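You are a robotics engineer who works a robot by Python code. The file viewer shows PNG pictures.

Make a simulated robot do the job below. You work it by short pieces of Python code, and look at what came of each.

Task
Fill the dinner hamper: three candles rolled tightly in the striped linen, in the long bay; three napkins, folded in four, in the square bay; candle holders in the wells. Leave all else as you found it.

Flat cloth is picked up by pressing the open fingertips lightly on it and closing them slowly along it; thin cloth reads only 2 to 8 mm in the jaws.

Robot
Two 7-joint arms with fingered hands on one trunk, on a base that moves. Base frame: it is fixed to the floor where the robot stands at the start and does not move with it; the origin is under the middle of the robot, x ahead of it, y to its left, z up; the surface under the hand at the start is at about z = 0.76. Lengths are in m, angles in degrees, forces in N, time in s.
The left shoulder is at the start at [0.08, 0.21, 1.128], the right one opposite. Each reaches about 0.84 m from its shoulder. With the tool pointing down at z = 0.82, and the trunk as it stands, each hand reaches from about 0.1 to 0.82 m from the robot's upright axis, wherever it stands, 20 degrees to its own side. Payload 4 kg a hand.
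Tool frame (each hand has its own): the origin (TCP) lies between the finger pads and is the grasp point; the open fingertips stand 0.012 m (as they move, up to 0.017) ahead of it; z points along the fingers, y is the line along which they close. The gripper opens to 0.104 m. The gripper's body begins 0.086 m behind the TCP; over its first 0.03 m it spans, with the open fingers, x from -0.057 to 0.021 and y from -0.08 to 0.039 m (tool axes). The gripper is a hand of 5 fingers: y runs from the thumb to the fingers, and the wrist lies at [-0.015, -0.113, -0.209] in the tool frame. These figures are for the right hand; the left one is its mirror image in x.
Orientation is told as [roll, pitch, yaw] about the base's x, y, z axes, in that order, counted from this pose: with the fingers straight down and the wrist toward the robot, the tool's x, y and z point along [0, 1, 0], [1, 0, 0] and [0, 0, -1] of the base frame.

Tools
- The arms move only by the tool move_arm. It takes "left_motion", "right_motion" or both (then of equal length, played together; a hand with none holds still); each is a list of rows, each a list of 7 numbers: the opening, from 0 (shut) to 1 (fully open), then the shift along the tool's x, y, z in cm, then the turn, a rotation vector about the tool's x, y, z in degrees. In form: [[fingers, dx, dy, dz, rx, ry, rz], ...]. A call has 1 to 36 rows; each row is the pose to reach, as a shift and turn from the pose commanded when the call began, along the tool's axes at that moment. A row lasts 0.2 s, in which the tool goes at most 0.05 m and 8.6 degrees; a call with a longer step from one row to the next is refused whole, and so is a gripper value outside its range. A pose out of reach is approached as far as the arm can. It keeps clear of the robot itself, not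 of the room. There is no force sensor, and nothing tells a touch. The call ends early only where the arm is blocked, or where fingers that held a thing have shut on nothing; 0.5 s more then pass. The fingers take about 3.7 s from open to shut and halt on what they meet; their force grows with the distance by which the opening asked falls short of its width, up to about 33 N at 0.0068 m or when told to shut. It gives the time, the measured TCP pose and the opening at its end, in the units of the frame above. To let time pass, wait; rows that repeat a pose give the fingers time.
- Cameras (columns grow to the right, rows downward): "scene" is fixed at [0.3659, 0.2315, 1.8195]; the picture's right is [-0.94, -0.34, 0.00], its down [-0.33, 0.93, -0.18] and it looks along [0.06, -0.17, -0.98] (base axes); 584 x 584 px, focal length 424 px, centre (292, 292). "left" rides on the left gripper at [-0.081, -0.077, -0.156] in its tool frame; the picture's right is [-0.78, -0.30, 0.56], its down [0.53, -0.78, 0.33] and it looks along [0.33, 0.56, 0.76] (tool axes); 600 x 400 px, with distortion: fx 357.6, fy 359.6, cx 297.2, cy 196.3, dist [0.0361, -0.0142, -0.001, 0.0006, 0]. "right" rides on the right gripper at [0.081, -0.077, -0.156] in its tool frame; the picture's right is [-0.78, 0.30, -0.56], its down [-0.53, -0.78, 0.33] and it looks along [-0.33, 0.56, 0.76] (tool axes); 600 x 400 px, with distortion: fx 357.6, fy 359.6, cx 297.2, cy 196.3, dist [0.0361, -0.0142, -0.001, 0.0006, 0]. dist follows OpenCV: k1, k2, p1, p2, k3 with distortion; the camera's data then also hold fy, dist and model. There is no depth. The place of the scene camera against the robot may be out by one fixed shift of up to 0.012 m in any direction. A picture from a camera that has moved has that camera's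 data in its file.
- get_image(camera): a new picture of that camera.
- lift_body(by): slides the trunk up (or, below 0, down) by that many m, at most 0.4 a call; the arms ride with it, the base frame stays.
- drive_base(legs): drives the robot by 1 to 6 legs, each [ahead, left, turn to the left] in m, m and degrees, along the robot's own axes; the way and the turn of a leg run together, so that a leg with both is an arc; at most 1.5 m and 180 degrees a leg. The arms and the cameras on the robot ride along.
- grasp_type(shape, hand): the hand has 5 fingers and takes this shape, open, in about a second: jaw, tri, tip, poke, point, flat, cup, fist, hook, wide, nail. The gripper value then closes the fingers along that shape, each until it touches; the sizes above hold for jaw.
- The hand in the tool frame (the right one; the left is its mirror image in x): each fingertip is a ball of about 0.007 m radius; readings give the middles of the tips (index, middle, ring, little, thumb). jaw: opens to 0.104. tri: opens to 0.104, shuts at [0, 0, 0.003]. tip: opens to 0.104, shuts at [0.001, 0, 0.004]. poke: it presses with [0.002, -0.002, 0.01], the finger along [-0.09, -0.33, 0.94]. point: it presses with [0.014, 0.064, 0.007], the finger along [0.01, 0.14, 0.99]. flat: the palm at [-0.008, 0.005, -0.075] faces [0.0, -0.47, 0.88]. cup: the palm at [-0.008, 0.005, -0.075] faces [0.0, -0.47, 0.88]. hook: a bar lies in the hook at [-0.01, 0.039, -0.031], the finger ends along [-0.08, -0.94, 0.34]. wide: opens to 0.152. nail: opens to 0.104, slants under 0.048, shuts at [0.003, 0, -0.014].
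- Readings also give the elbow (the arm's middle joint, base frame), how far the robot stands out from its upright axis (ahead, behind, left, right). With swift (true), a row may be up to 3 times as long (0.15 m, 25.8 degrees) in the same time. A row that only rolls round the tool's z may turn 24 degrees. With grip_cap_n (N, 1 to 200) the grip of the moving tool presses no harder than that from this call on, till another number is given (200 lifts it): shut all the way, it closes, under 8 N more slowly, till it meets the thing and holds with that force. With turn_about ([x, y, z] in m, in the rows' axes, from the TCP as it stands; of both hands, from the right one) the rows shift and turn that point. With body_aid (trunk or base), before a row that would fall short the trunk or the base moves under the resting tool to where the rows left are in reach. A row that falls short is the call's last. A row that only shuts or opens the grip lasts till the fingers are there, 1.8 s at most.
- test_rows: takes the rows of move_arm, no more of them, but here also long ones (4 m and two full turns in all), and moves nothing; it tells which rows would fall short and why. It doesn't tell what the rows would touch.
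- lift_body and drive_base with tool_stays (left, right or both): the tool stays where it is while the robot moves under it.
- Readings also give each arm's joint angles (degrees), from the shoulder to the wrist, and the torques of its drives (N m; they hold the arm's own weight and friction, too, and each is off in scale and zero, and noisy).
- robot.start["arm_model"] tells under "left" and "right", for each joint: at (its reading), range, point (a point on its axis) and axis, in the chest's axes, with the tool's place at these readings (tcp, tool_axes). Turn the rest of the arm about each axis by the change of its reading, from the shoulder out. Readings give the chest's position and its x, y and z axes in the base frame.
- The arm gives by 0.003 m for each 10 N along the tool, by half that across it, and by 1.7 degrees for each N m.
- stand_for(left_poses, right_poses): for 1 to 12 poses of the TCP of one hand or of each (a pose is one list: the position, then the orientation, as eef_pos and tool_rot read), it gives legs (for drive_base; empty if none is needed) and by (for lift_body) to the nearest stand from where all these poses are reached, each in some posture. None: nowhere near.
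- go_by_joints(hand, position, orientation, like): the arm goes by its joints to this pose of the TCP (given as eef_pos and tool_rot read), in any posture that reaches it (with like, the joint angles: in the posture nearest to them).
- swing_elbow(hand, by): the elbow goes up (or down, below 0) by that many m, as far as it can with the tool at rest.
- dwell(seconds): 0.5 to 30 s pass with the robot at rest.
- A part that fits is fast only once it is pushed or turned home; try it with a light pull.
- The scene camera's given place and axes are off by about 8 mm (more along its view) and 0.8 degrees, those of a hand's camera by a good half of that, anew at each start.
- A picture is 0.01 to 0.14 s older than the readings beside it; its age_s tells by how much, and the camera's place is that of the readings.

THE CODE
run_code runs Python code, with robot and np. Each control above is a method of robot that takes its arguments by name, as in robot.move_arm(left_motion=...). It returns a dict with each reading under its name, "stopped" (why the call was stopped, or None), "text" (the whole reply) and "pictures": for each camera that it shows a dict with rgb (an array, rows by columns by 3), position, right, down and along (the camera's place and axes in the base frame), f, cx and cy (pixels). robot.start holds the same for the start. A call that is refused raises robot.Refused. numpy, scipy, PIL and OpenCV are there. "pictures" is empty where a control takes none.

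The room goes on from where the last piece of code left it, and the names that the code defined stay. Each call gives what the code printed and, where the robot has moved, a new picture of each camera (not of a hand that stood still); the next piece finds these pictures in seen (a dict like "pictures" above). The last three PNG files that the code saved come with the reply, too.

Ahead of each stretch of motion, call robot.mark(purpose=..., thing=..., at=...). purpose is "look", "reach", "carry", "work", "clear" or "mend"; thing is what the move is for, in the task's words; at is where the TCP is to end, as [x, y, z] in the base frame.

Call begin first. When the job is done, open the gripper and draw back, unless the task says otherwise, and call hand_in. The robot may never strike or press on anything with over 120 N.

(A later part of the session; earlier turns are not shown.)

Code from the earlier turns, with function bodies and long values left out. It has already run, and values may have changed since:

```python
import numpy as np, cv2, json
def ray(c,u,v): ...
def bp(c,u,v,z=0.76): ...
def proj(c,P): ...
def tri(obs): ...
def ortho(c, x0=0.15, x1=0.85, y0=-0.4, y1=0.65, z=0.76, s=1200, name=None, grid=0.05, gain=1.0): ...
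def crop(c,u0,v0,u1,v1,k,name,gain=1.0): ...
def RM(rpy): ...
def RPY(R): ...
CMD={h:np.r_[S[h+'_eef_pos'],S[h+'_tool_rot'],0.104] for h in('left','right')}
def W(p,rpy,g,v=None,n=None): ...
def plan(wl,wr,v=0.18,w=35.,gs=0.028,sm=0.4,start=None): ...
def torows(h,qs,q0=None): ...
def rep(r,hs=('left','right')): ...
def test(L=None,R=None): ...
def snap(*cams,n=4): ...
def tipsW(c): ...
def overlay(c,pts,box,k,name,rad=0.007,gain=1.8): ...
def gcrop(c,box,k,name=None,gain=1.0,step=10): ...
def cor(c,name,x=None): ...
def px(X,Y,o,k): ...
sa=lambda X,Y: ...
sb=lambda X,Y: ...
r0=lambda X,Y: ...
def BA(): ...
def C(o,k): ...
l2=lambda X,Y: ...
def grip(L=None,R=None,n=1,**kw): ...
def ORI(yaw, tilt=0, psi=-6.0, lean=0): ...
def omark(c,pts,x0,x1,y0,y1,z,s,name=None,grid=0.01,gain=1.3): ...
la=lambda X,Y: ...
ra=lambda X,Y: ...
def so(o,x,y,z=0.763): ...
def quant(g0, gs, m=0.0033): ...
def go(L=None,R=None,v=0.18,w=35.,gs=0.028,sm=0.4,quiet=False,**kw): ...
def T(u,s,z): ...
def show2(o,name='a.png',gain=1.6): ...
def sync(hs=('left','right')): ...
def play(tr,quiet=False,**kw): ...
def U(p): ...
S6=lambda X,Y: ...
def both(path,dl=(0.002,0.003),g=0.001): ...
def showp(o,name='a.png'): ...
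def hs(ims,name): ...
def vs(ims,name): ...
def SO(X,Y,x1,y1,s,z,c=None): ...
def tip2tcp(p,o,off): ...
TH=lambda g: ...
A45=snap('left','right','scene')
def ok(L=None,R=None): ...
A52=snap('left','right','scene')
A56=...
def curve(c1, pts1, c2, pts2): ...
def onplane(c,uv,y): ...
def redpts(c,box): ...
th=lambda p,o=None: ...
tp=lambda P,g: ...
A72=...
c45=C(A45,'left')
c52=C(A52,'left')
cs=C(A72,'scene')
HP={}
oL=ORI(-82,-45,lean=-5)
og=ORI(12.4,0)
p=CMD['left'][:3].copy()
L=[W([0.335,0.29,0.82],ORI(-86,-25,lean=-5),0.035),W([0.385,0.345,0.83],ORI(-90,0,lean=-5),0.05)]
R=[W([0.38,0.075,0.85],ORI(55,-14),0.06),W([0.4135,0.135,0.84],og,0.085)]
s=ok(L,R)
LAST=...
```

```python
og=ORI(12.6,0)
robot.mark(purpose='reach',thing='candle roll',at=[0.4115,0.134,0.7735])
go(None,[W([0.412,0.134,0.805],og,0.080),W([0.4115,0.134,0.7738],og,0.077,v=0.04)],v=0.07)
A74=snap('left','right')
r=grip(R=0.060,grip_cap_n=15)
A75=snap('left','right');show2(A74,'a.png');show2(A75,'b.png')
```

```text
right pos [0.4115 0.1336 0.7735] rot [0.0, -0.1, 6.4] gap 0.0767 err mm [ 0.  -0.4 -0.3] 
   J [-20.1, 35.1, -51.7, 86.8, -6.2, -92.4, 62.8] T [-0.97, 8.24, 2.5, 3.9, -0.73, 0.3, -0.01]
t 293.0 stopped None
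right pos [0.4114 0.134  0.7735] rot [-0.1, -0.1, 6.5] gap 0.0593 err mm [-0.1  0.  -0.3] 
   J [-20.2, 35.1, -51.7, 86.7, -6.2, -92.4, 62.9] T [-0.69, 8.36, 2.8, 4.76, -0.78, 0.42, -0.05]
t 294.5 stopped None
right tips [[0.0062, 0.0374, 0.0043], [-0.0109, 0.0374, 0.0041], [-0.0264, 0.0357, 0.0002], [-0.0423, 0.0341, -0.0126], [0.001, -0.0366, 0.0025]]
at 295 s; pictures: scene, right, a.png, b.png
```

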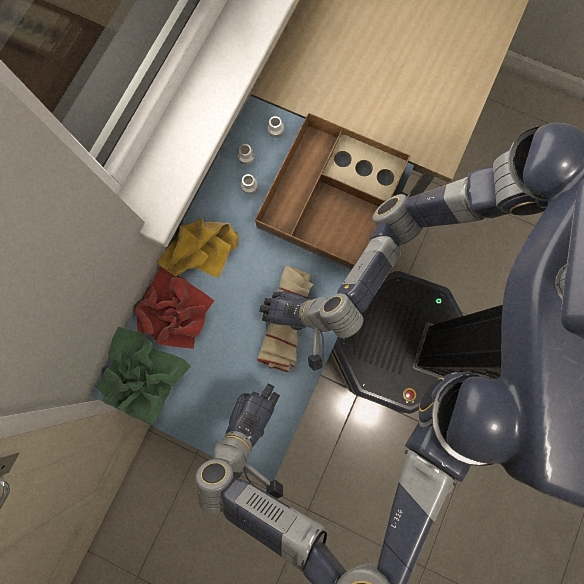

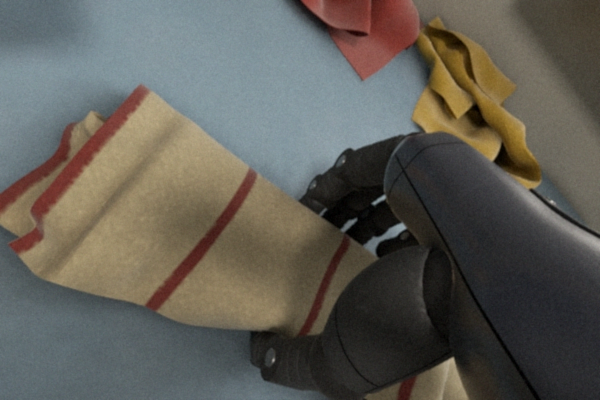

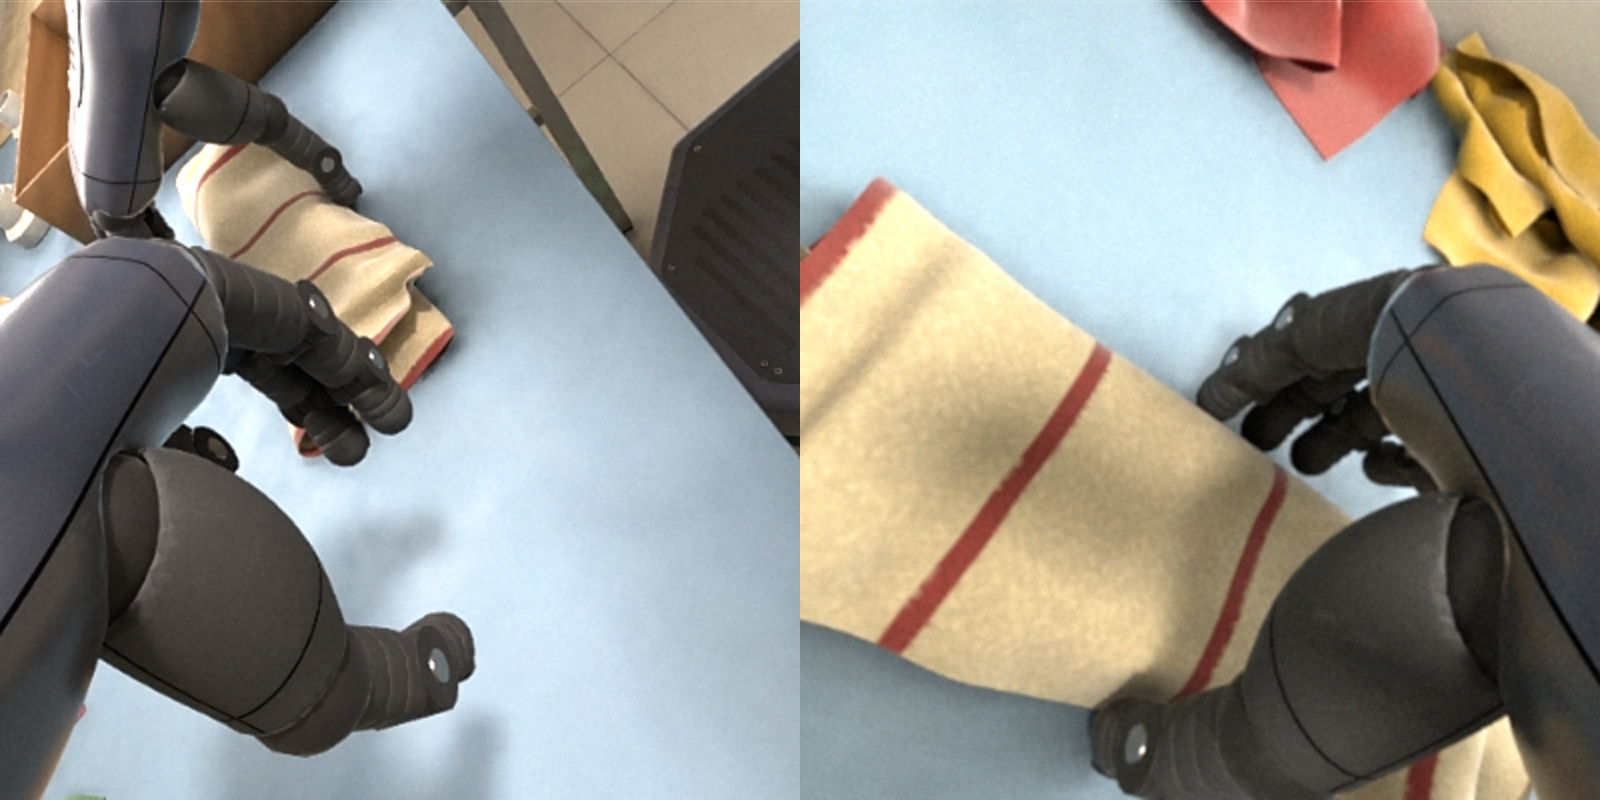

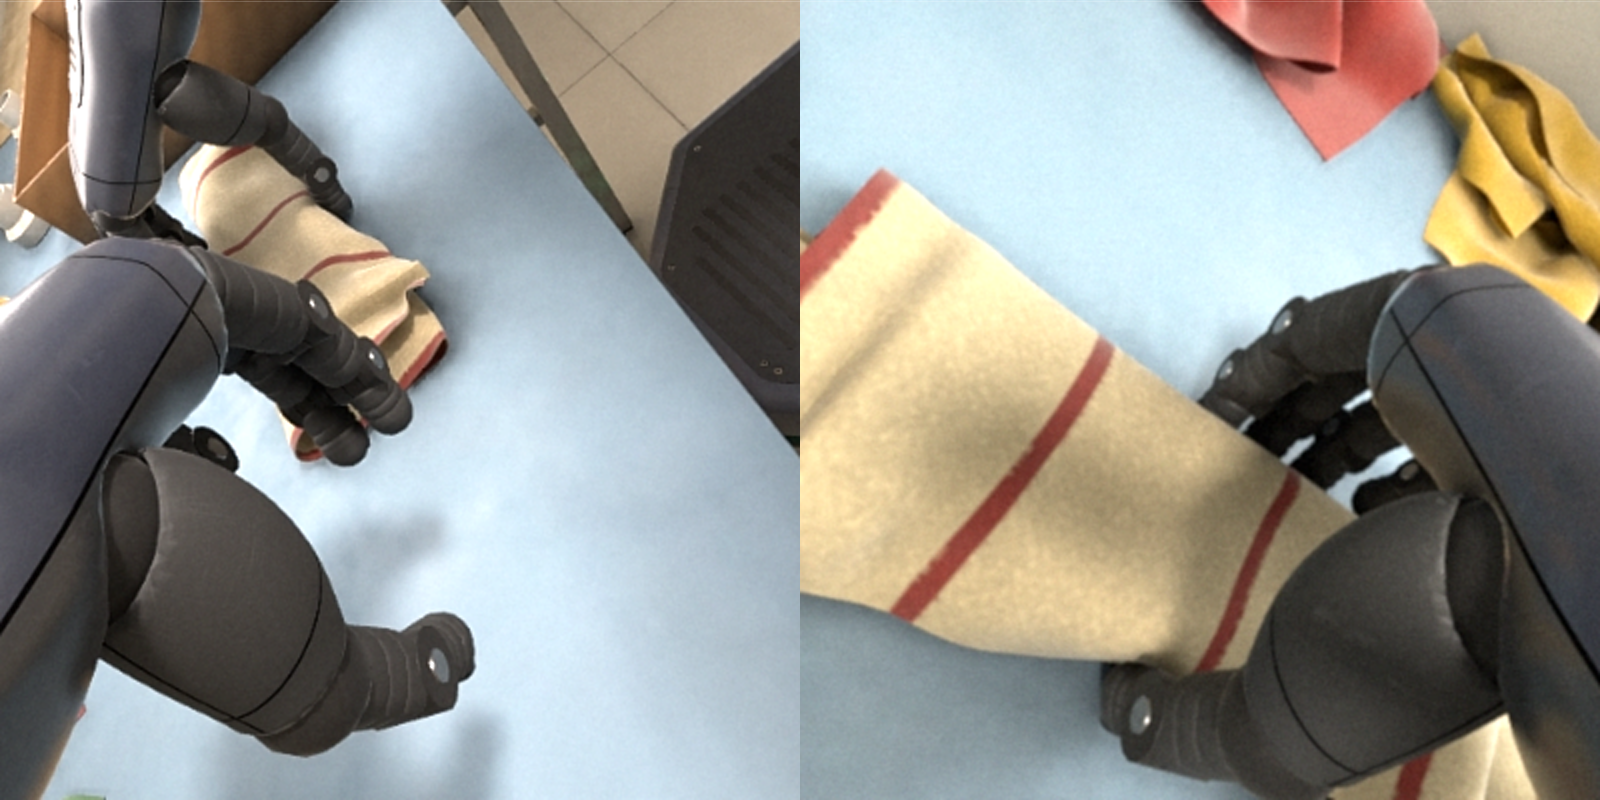

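```python
r=grip(R=0.036,grip_cap_n=15)
A76=snap('left','right','scene');show2(A76,'a.png')
hs([gcrop(o['left'],(170,40,350,260),4,None,1.5,20) for o in (A74,A76)],'b.png')
```

```text
right pos [0.4114 0.1341 0.7734] rot [0.0, -0.1, 6.5] gap 0.0572 err mm [-0.1  0.1 -0.4] 
   J [-20.2, 35.1, -51.7, 86.7, -6.2, -92.4, 62.9] T [-0.49, 8.53, 3.0, 4.54, -0.79, 0.38, 0.03]
t 295.5 stopped None
right tips [[0.0062, 0.0374, 0.0043], [-0.0109, 0.0374, 0.0041], [-0.0281, 0.0358, -0.0003], [-0.0421, 0.0334, -0.0125], [0.001, -0.0366, 0.0025]]
at 296 s; pictures: scene, a.png, b.png
```

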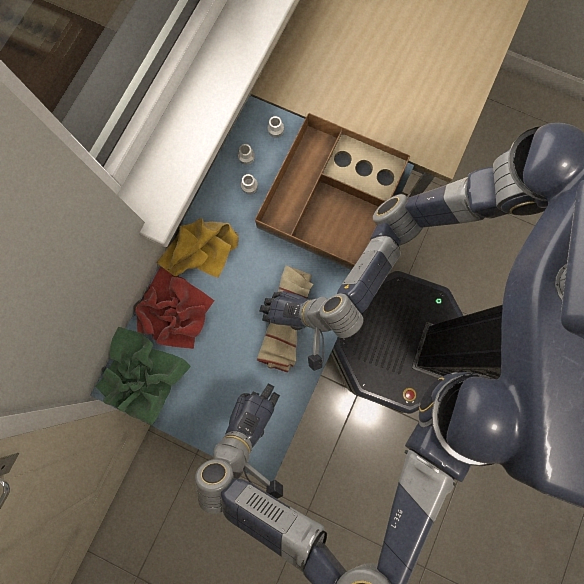

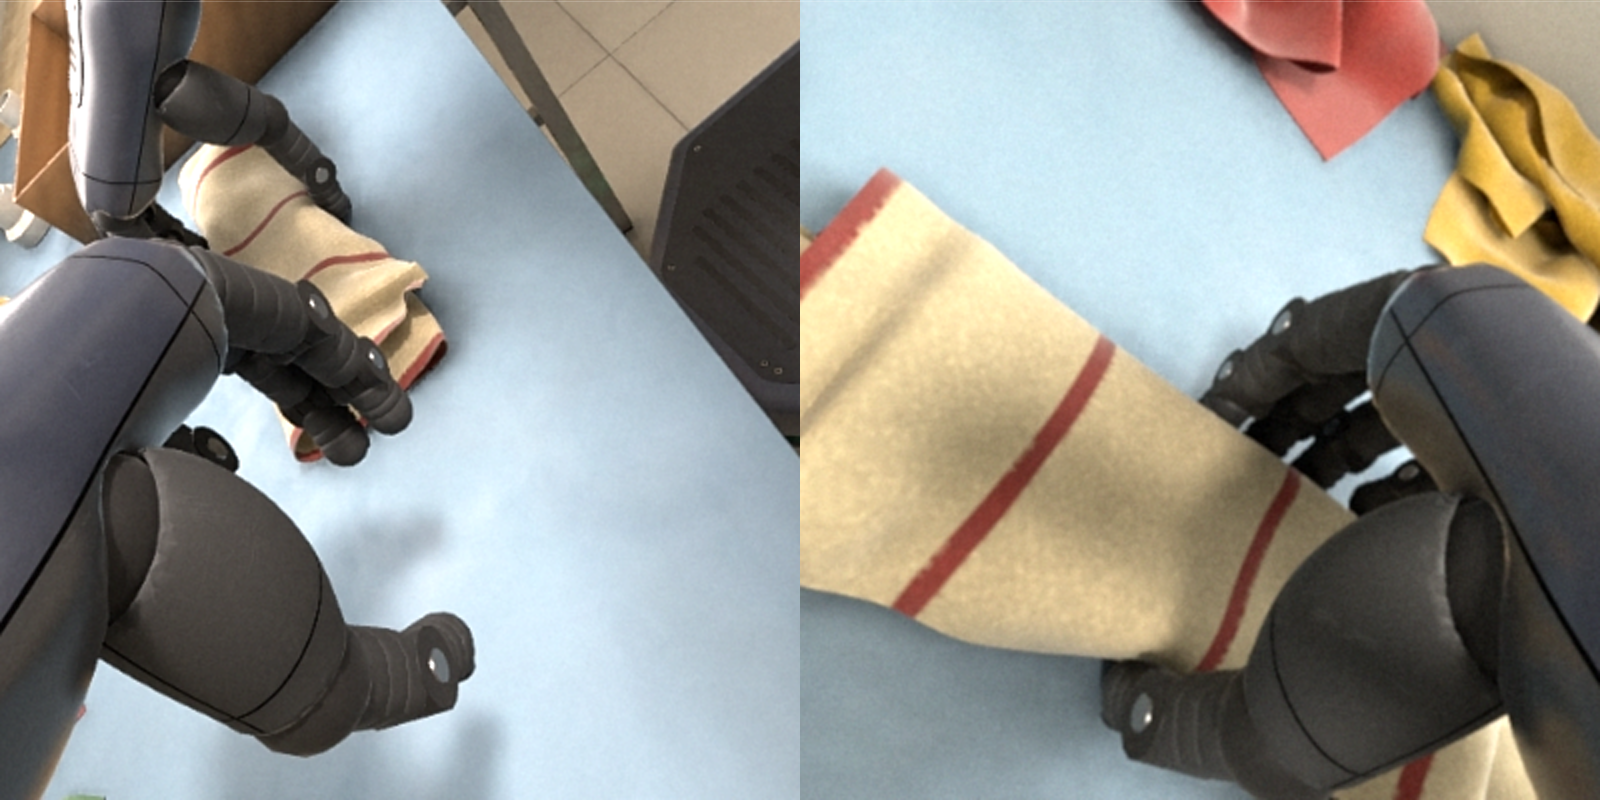

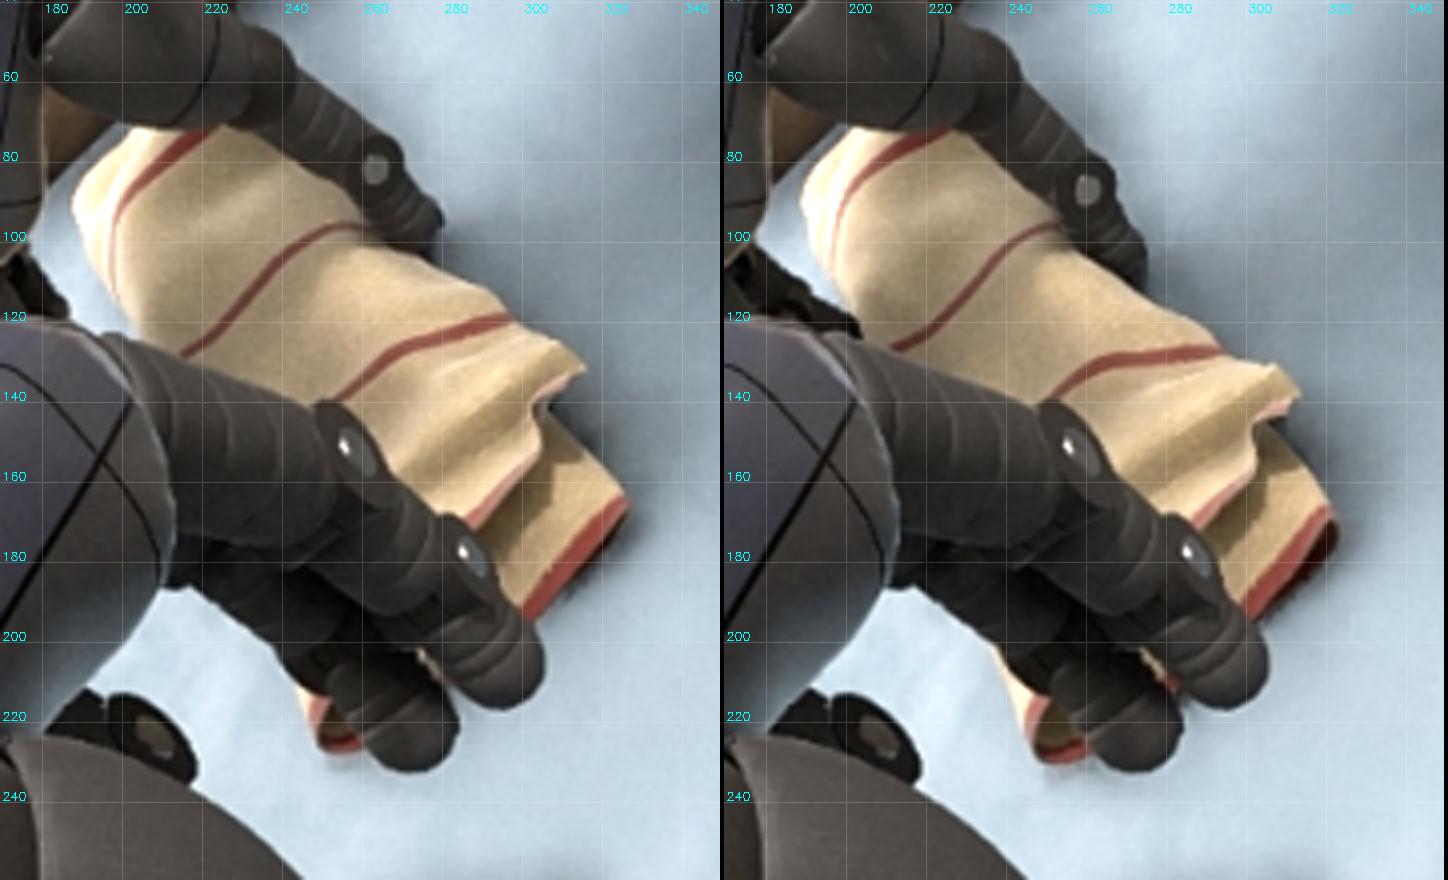

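```python
cr=A76['right'];crc=C(A76,'right');cl=C(A76,'left')
Rm=RM(cr['tcp'][3:]);p0=cr['tcp'][:3]
def intool(c,uv,x):
    o,d=ray(c,*uv);o=Rm.T@(o-p0);d=Rm.T@d;t=(x-o[0])/d[0];return np.round(o+t*d,4)
gcrop(A76['right'],(230,120,450,400),4,'a.png',2.2,10)
for nm,uv,x in [('DIP',(313.5,186),0.0135),('PIP',(342,161),0.015),('thumbIP',(270.5,359),0.009)]: print(nm,intool(crc,uv,x))
for nm,uv,x in [('thumbIP',(260,87),0.009),('th out1',(275,103),0),('th out2',(266,80),0),('th out3',(245,57),0),('th out4',(236,42),0)]: print(nm,intool(cl,uv,x))
print(tri([(crc,270.5,359),(cl,260,87)]), Rm.T@(tri([(crc,270.5,359),(cl,260,87)])[0]-p0))
```

```text
DIP [ 0.0135  0.0431 -0.0103]
PIP [ 0.015   0.0472 -0.0344]
thumbIP [ 0.009  -0.0465 -0.0165]
thumbIP [ 0.009  -0.0434 -0.0189]
th out1 [ 0.     -0.0416  0.0116]
th out2 [ 0.     -0.0518 -0.0139]
th out3 [ 0.     -0.0533 -0.0453]
th out4 [ 0.     -0.0569 -0.0605]
(array([0.3653, 0.1389, 0.7923]), [0.0017864143990991702, 0.0017864143990990954]) [ 0.01   -0.0452 -0.019 ]
at 296 s; pictures: a.png
```

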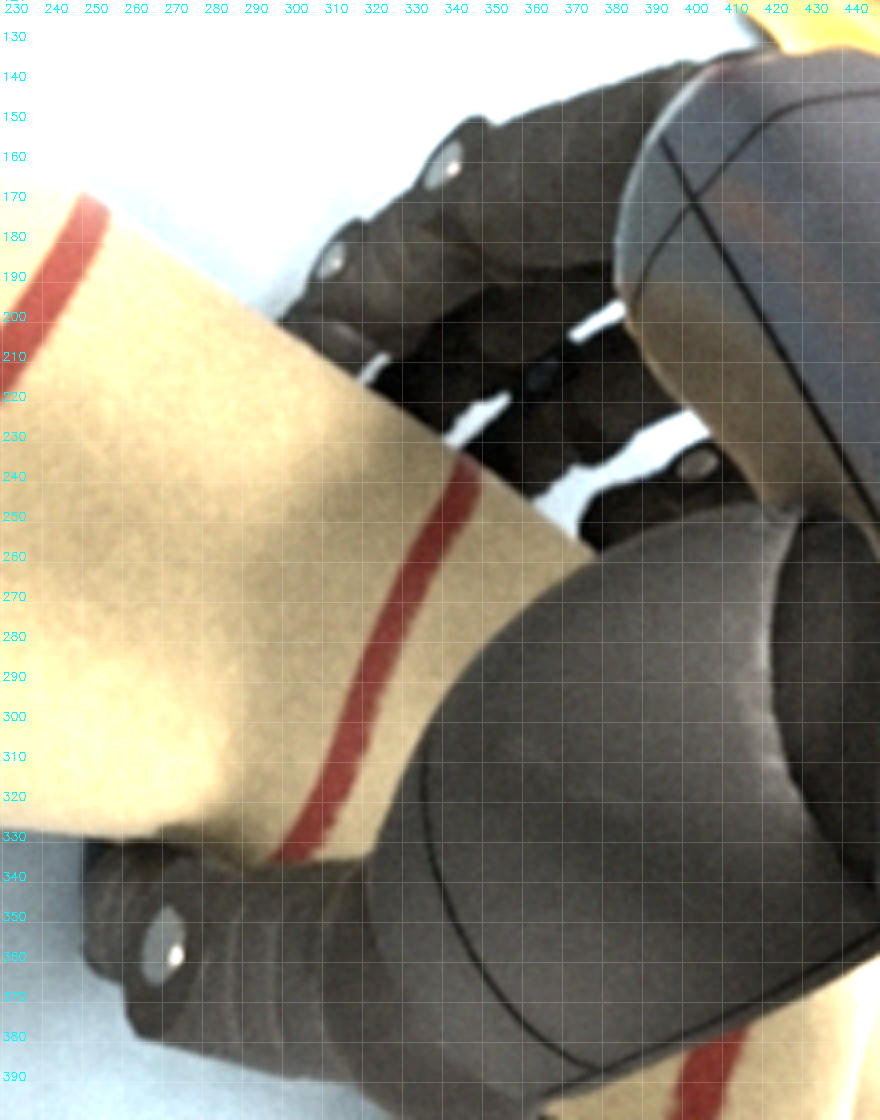

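```python
robot.mark(purpose='carry',thing='candle roll',at=[0.493,-0.217,0.816])
go(None,[W([0.4115,0.134,0.785],og,0.036,v=0.04),W([0.416,0.128,0.83],og,0.036)],v=0.08)
A77=snap('left','right');show2(A77,'a.png');print(LAST['right_fingertips'])
```

```text
right pos [0.4158 0.1276 0.8303] rot [0.0, -0.1, 6.5] gap 0.0572 err mm [-0.2 -0.4  0.3] 
   J [-20.3, 40.9, -49.3, 91.7, -2.1, -100.8, 59.9] T [-0.36, 8.99, 3.07, 3.91, -0.84, 0.46, -0.09]
t 297.3 stopped None
[[0.0062, 0.0374, 0.0043], [-0.0109, 0.0374, 0.0041], [-0.0281, 0.0358, -0.0003], [-0.0428, 0.0315, -0.0121], [0.001, -0.0366, 0.0025]]
at 297 s; pictures: scene, right, a.png
```

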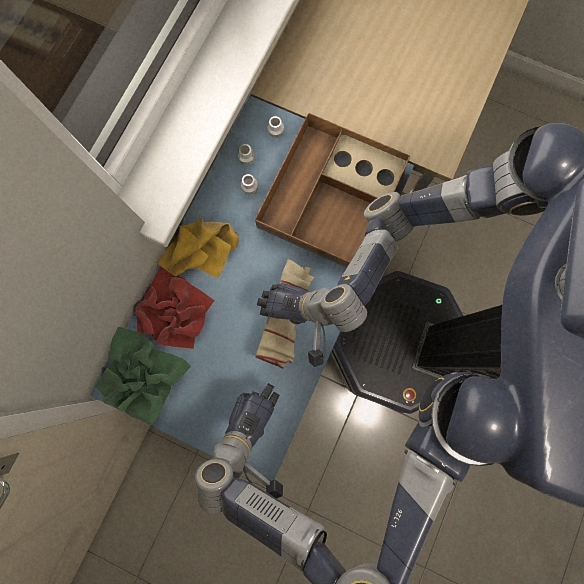

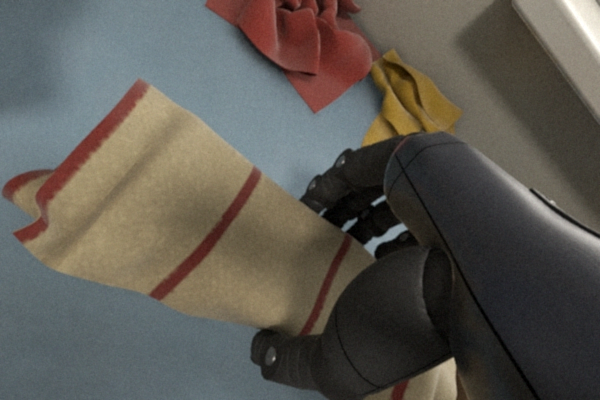

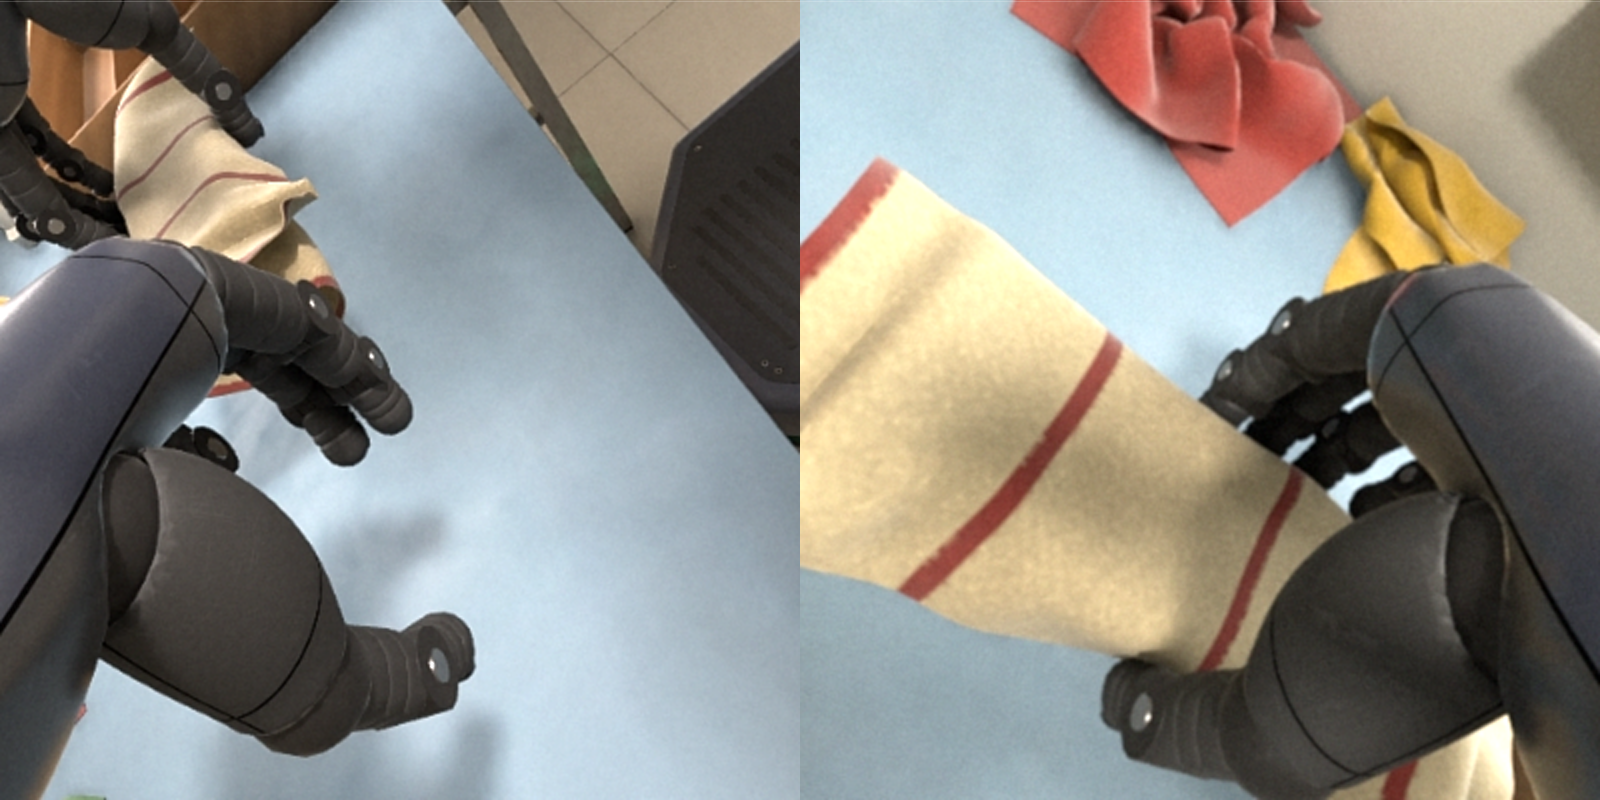

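```python
ob=ORI(1.3,8,psi=-6)
R=[W([0.43,0.09,0.872],ORI(10,2),0.036),W([0.485,-0.15,0.875],ORI(3,6),0.036),W([0.494,-0.217,0.862],ob,0.036)]
L=[W([0.40,0.32,0.86],ORI(-90,0,lean=-5),0.04),W([0.45,0.14,0.89],ORI(-89,0,lean=-5),0.025),W([0.47,0.03,0.885],ORI(-89,0,lean=-5),0.02)]
s=ok(L,R+[W([0.494,-0.217,0.816],ob,0.036)] and R);print(s,ok(None,R+[W([0.494,-0.217,0.816],ob,0.036)]))
if s=='OK':
    robot.mark(purpose='carry',thing='candle roll',at=[0.494,-0.217,0.816])
    go(L,R,v=0.15)
    A78=snap('left','right','scene');show2(A78,'a.png')
    hs([ortho(C(A78,'scene'),0.40,0.62,-0.42,-0.02,0.822,2500,None,0.05,1.3)],'b.png')
    ortho(C(A78,'right'),0.42,0.60,-0.30,-0.04,0.822,3500,'c.png',0.01,1.4);
```

```text
OK OK
left pos [0.47   0.0296 0.8854] rot [-0.2, -4.8, -95.2] gap 0.019 err mm [ 0.  -0.4  0.4] 
   J [32.8, 97.6, -107.1, 83.9, 139.2, -49.8, -66.2] T [-0.38, 10.77, 6.49, 1.08, 0.67, 0.35, -0.1]
right pos [ 0.4937 -0.2177  0.8615] rot [0.1, 8.0, -4.4] gap 0.0572 err mm [-0.3 -0.7 -0.5] 
   J [28.5, 34.0, -32.5, 106.0, 14.0, -105.1, 15.7] T [-0.32, 7.95, 2.38, 4.04, -0.26, 0.72, -0.03]
t 301.7 stopped None
at 302 s; pictures: scene, right, left, a.png, b.png, c.png
```

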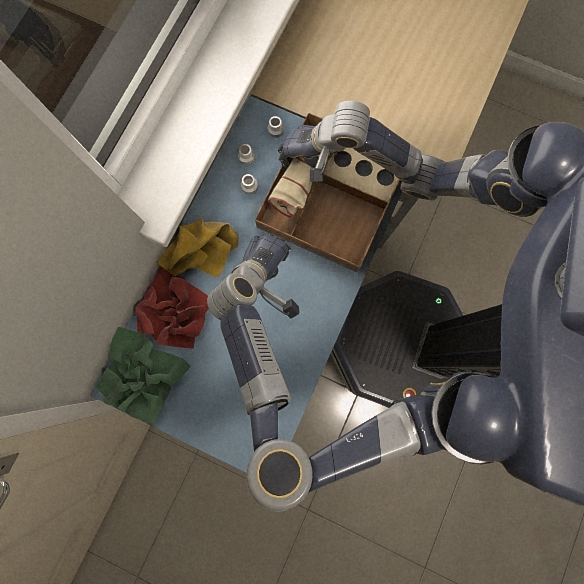

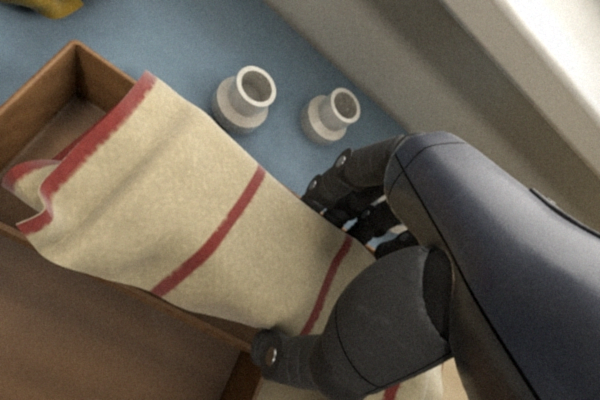

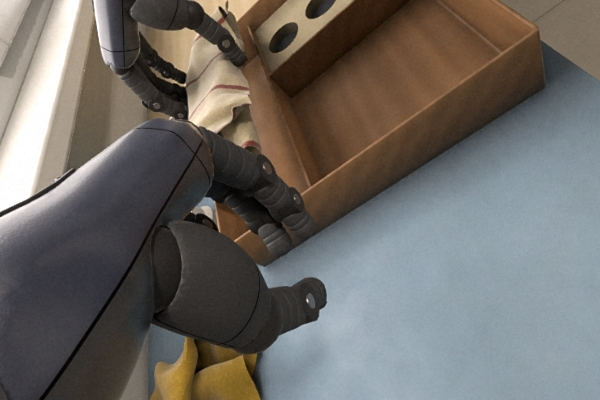

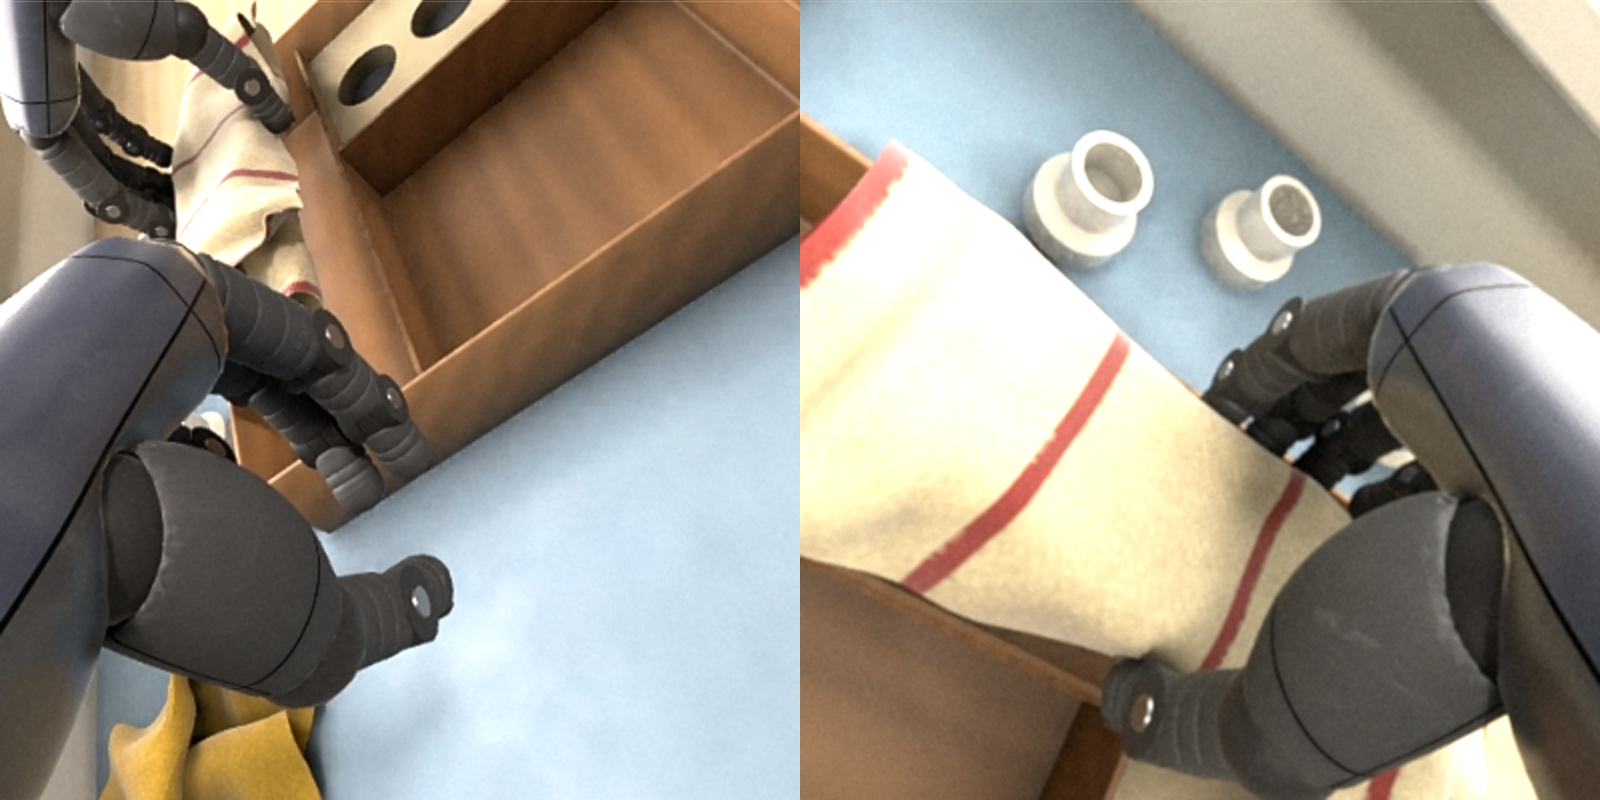

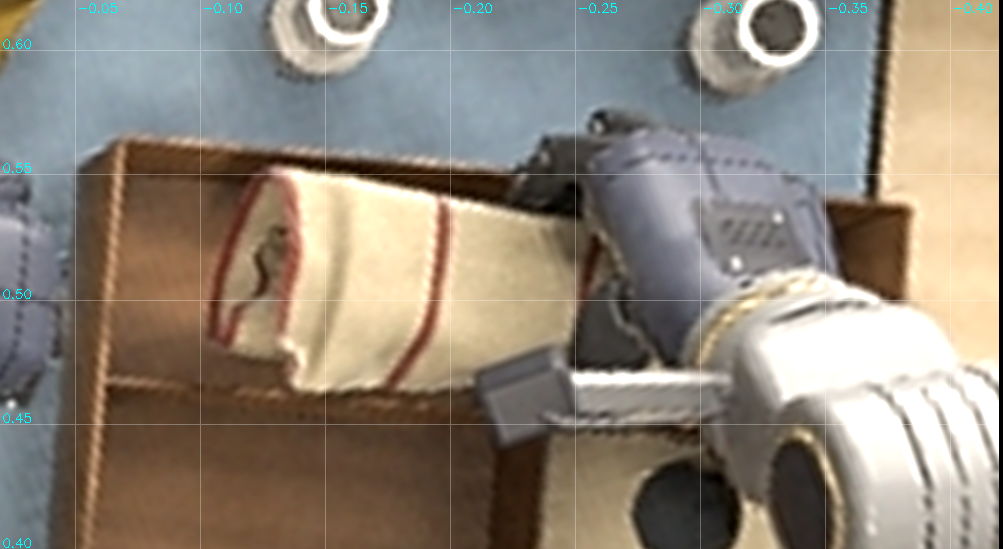

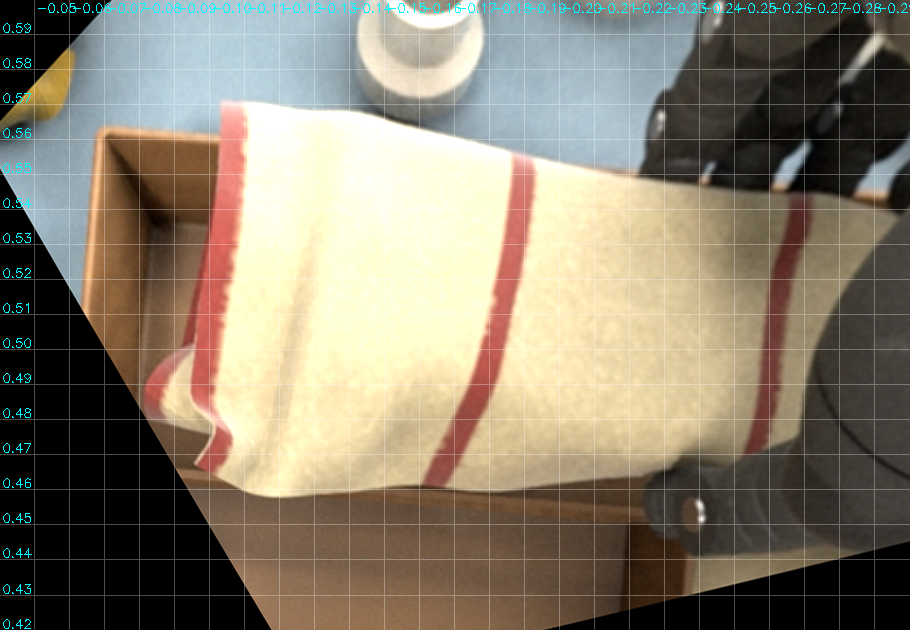

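```python
robot.mark(purpose='carry',thing='candle roll',at=[0.4928,-0.217,0.816])
go(None,[W([0.4945,-0.217,0.832],ob,0.036),W([0.493,-0.217,0.8162],ob,0.036,v=0.03)],v=0.06)
A79=snap('left','right','scene');show2(A79,'a.png',1.3)
hs([ortho(C(A79,'scene'),0.40,0.62,-0.42,-0.02,0.815,2500,None,0.05,1.3)],'b.png')
```

```text
right pos [ 0.4925 -0.2166  0.8164] rot [0.0, 7.9, -4.4] gap 0.0569 err mm [-0.5  0.4  0.2] 
   J [30.1, 26.7, -34.3, 104.3, 10.2, -97.2, 13.5] T [-0.59, 6.63, 1.74, 4.26, -0.3, 0.81, 0.02]
t 303.7 stopped None
at 304 s; pictures: scene, right, a.png, b.png
```

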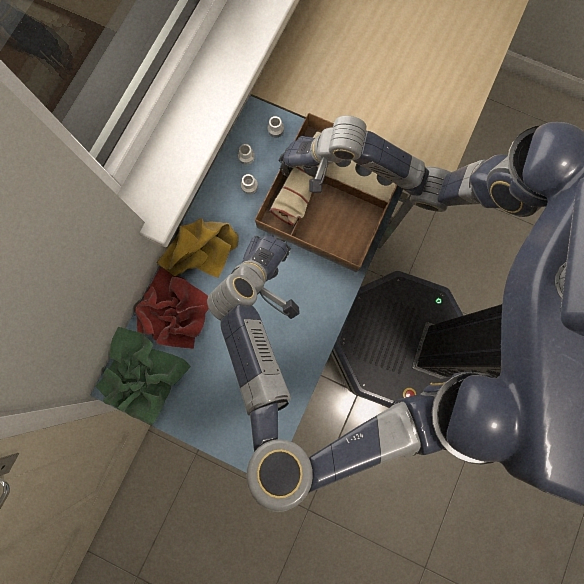

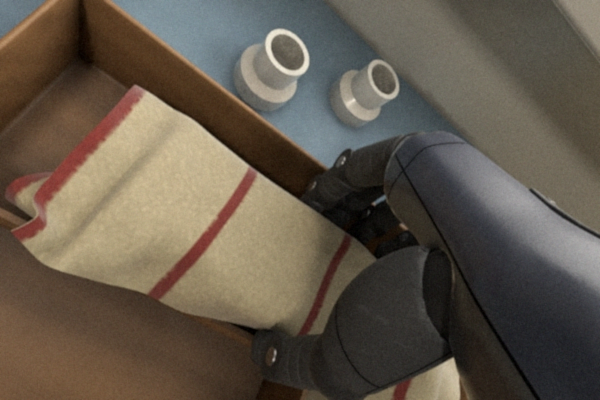

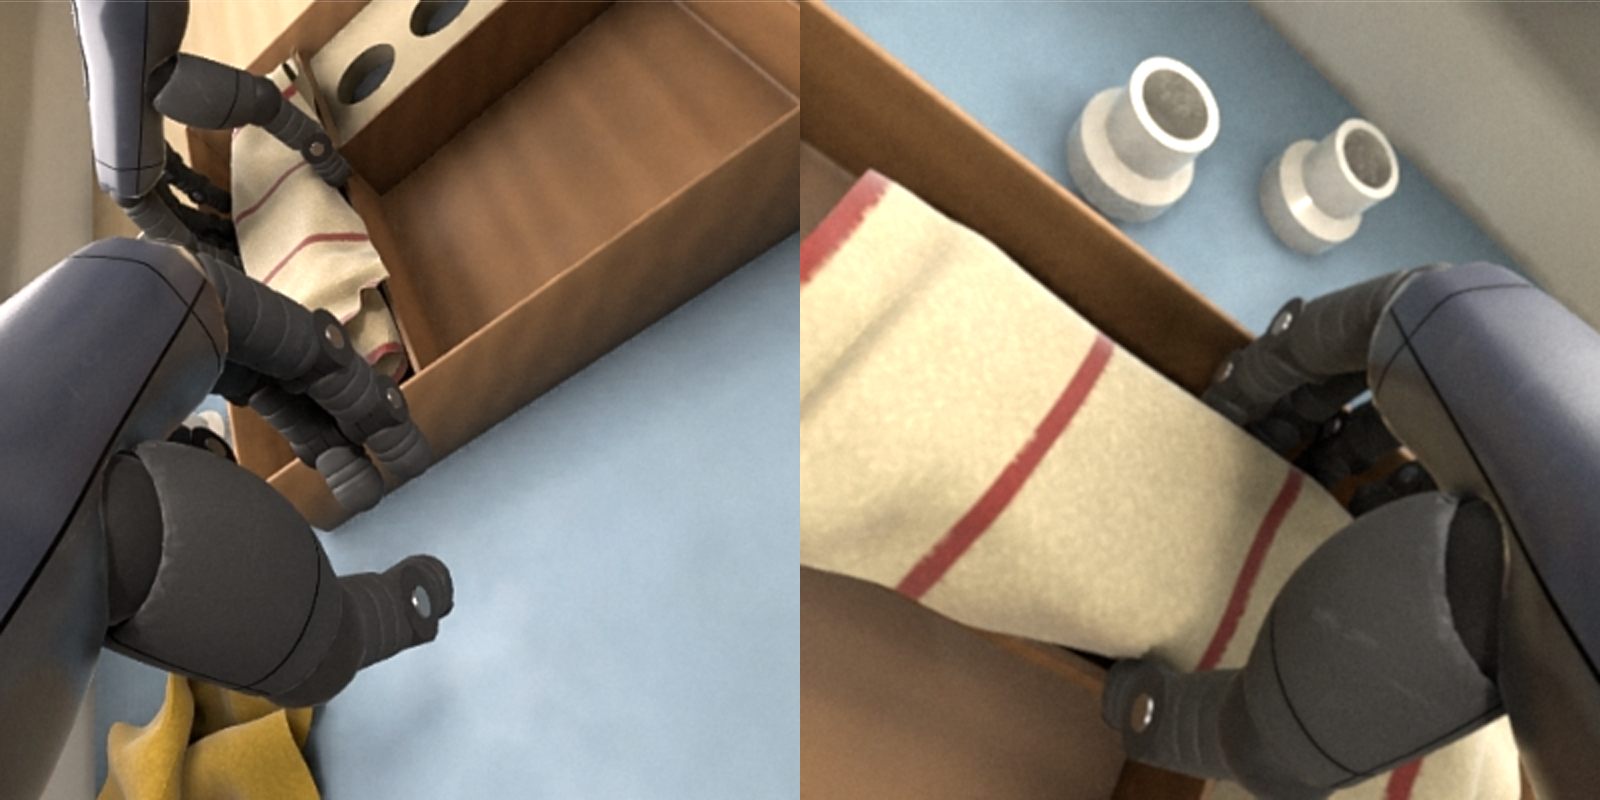

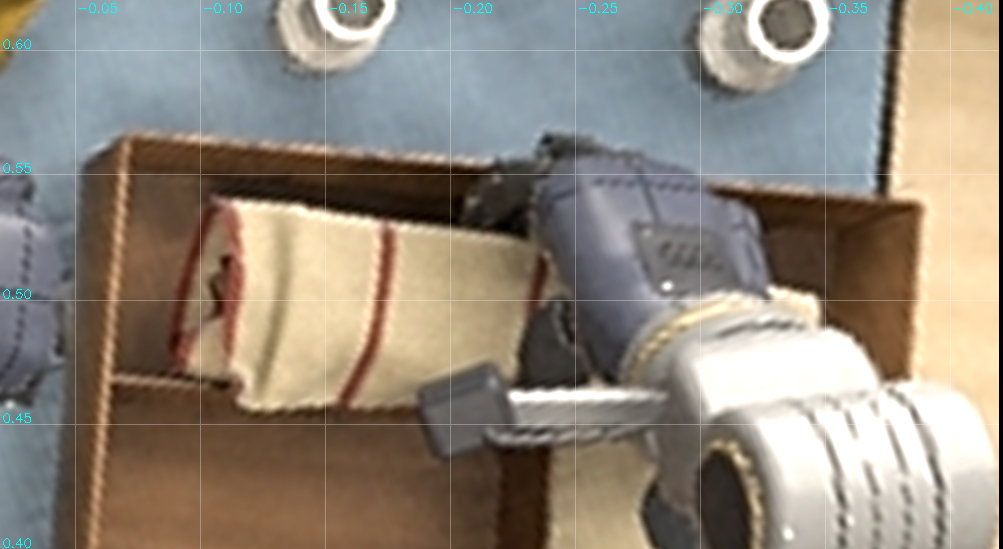

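```python
robot.mark(purpose='clear',thing='candle roll',at=[0.487,-0.225,0.875])
CMD['right'][6]=0.057
go(None,[W([0.4885,-0.2167,0.8165],ob,0.067,n=3)],sm=0.0001)
go(None,[W([0.488,-0.218,0.84],ob,0.068),W([0.485,-0.235,0.885],ORI(12,4),0.05)],v=0.08)
A80=snap('left','right','scene');show2(A80,'a.png',1.4)
hs([ortho(C(A80,'scene'),0.40,0.62,-0.42,-0.02,0.785,2500,None,0.05,1.3)],'b.png')
ortho(C(A80,'right'),0.42,0.60,-0.32,-0.04,0.785,3500,'c.png',0.01,1.4);
```

```text
right pos [ 0.4881 -0.2164  0.8164] rot [0.1, 7.9, -4.5] gap 0.0676 err mm [-0.4  0.3 -0.1] 
   J [30.3, 26.0, -34.3, 105.2, 9.9, -97.6, 13.4] T [-0.96, 6.28, 1.9, 3.95, -0.24, 0.66, -0.04]
t 304.9 stopped None
right pos [ 0.4847 -0.2351  0.8852] rot [1.0, 4.0, 5.8] gap 0.0478 err mm [-0.3 -0.1  0.2] 
   J [34.6, 34.1, -30.5, 110.1, 23.2, -104.5, 4.0] T [-0.7, 6.79, 2.04, 3.59, -0.2, 0.59, 0.0]
t 306.8 stopped None
at 307 s; pictures: scene, right, a.png, b.png, c.png
```

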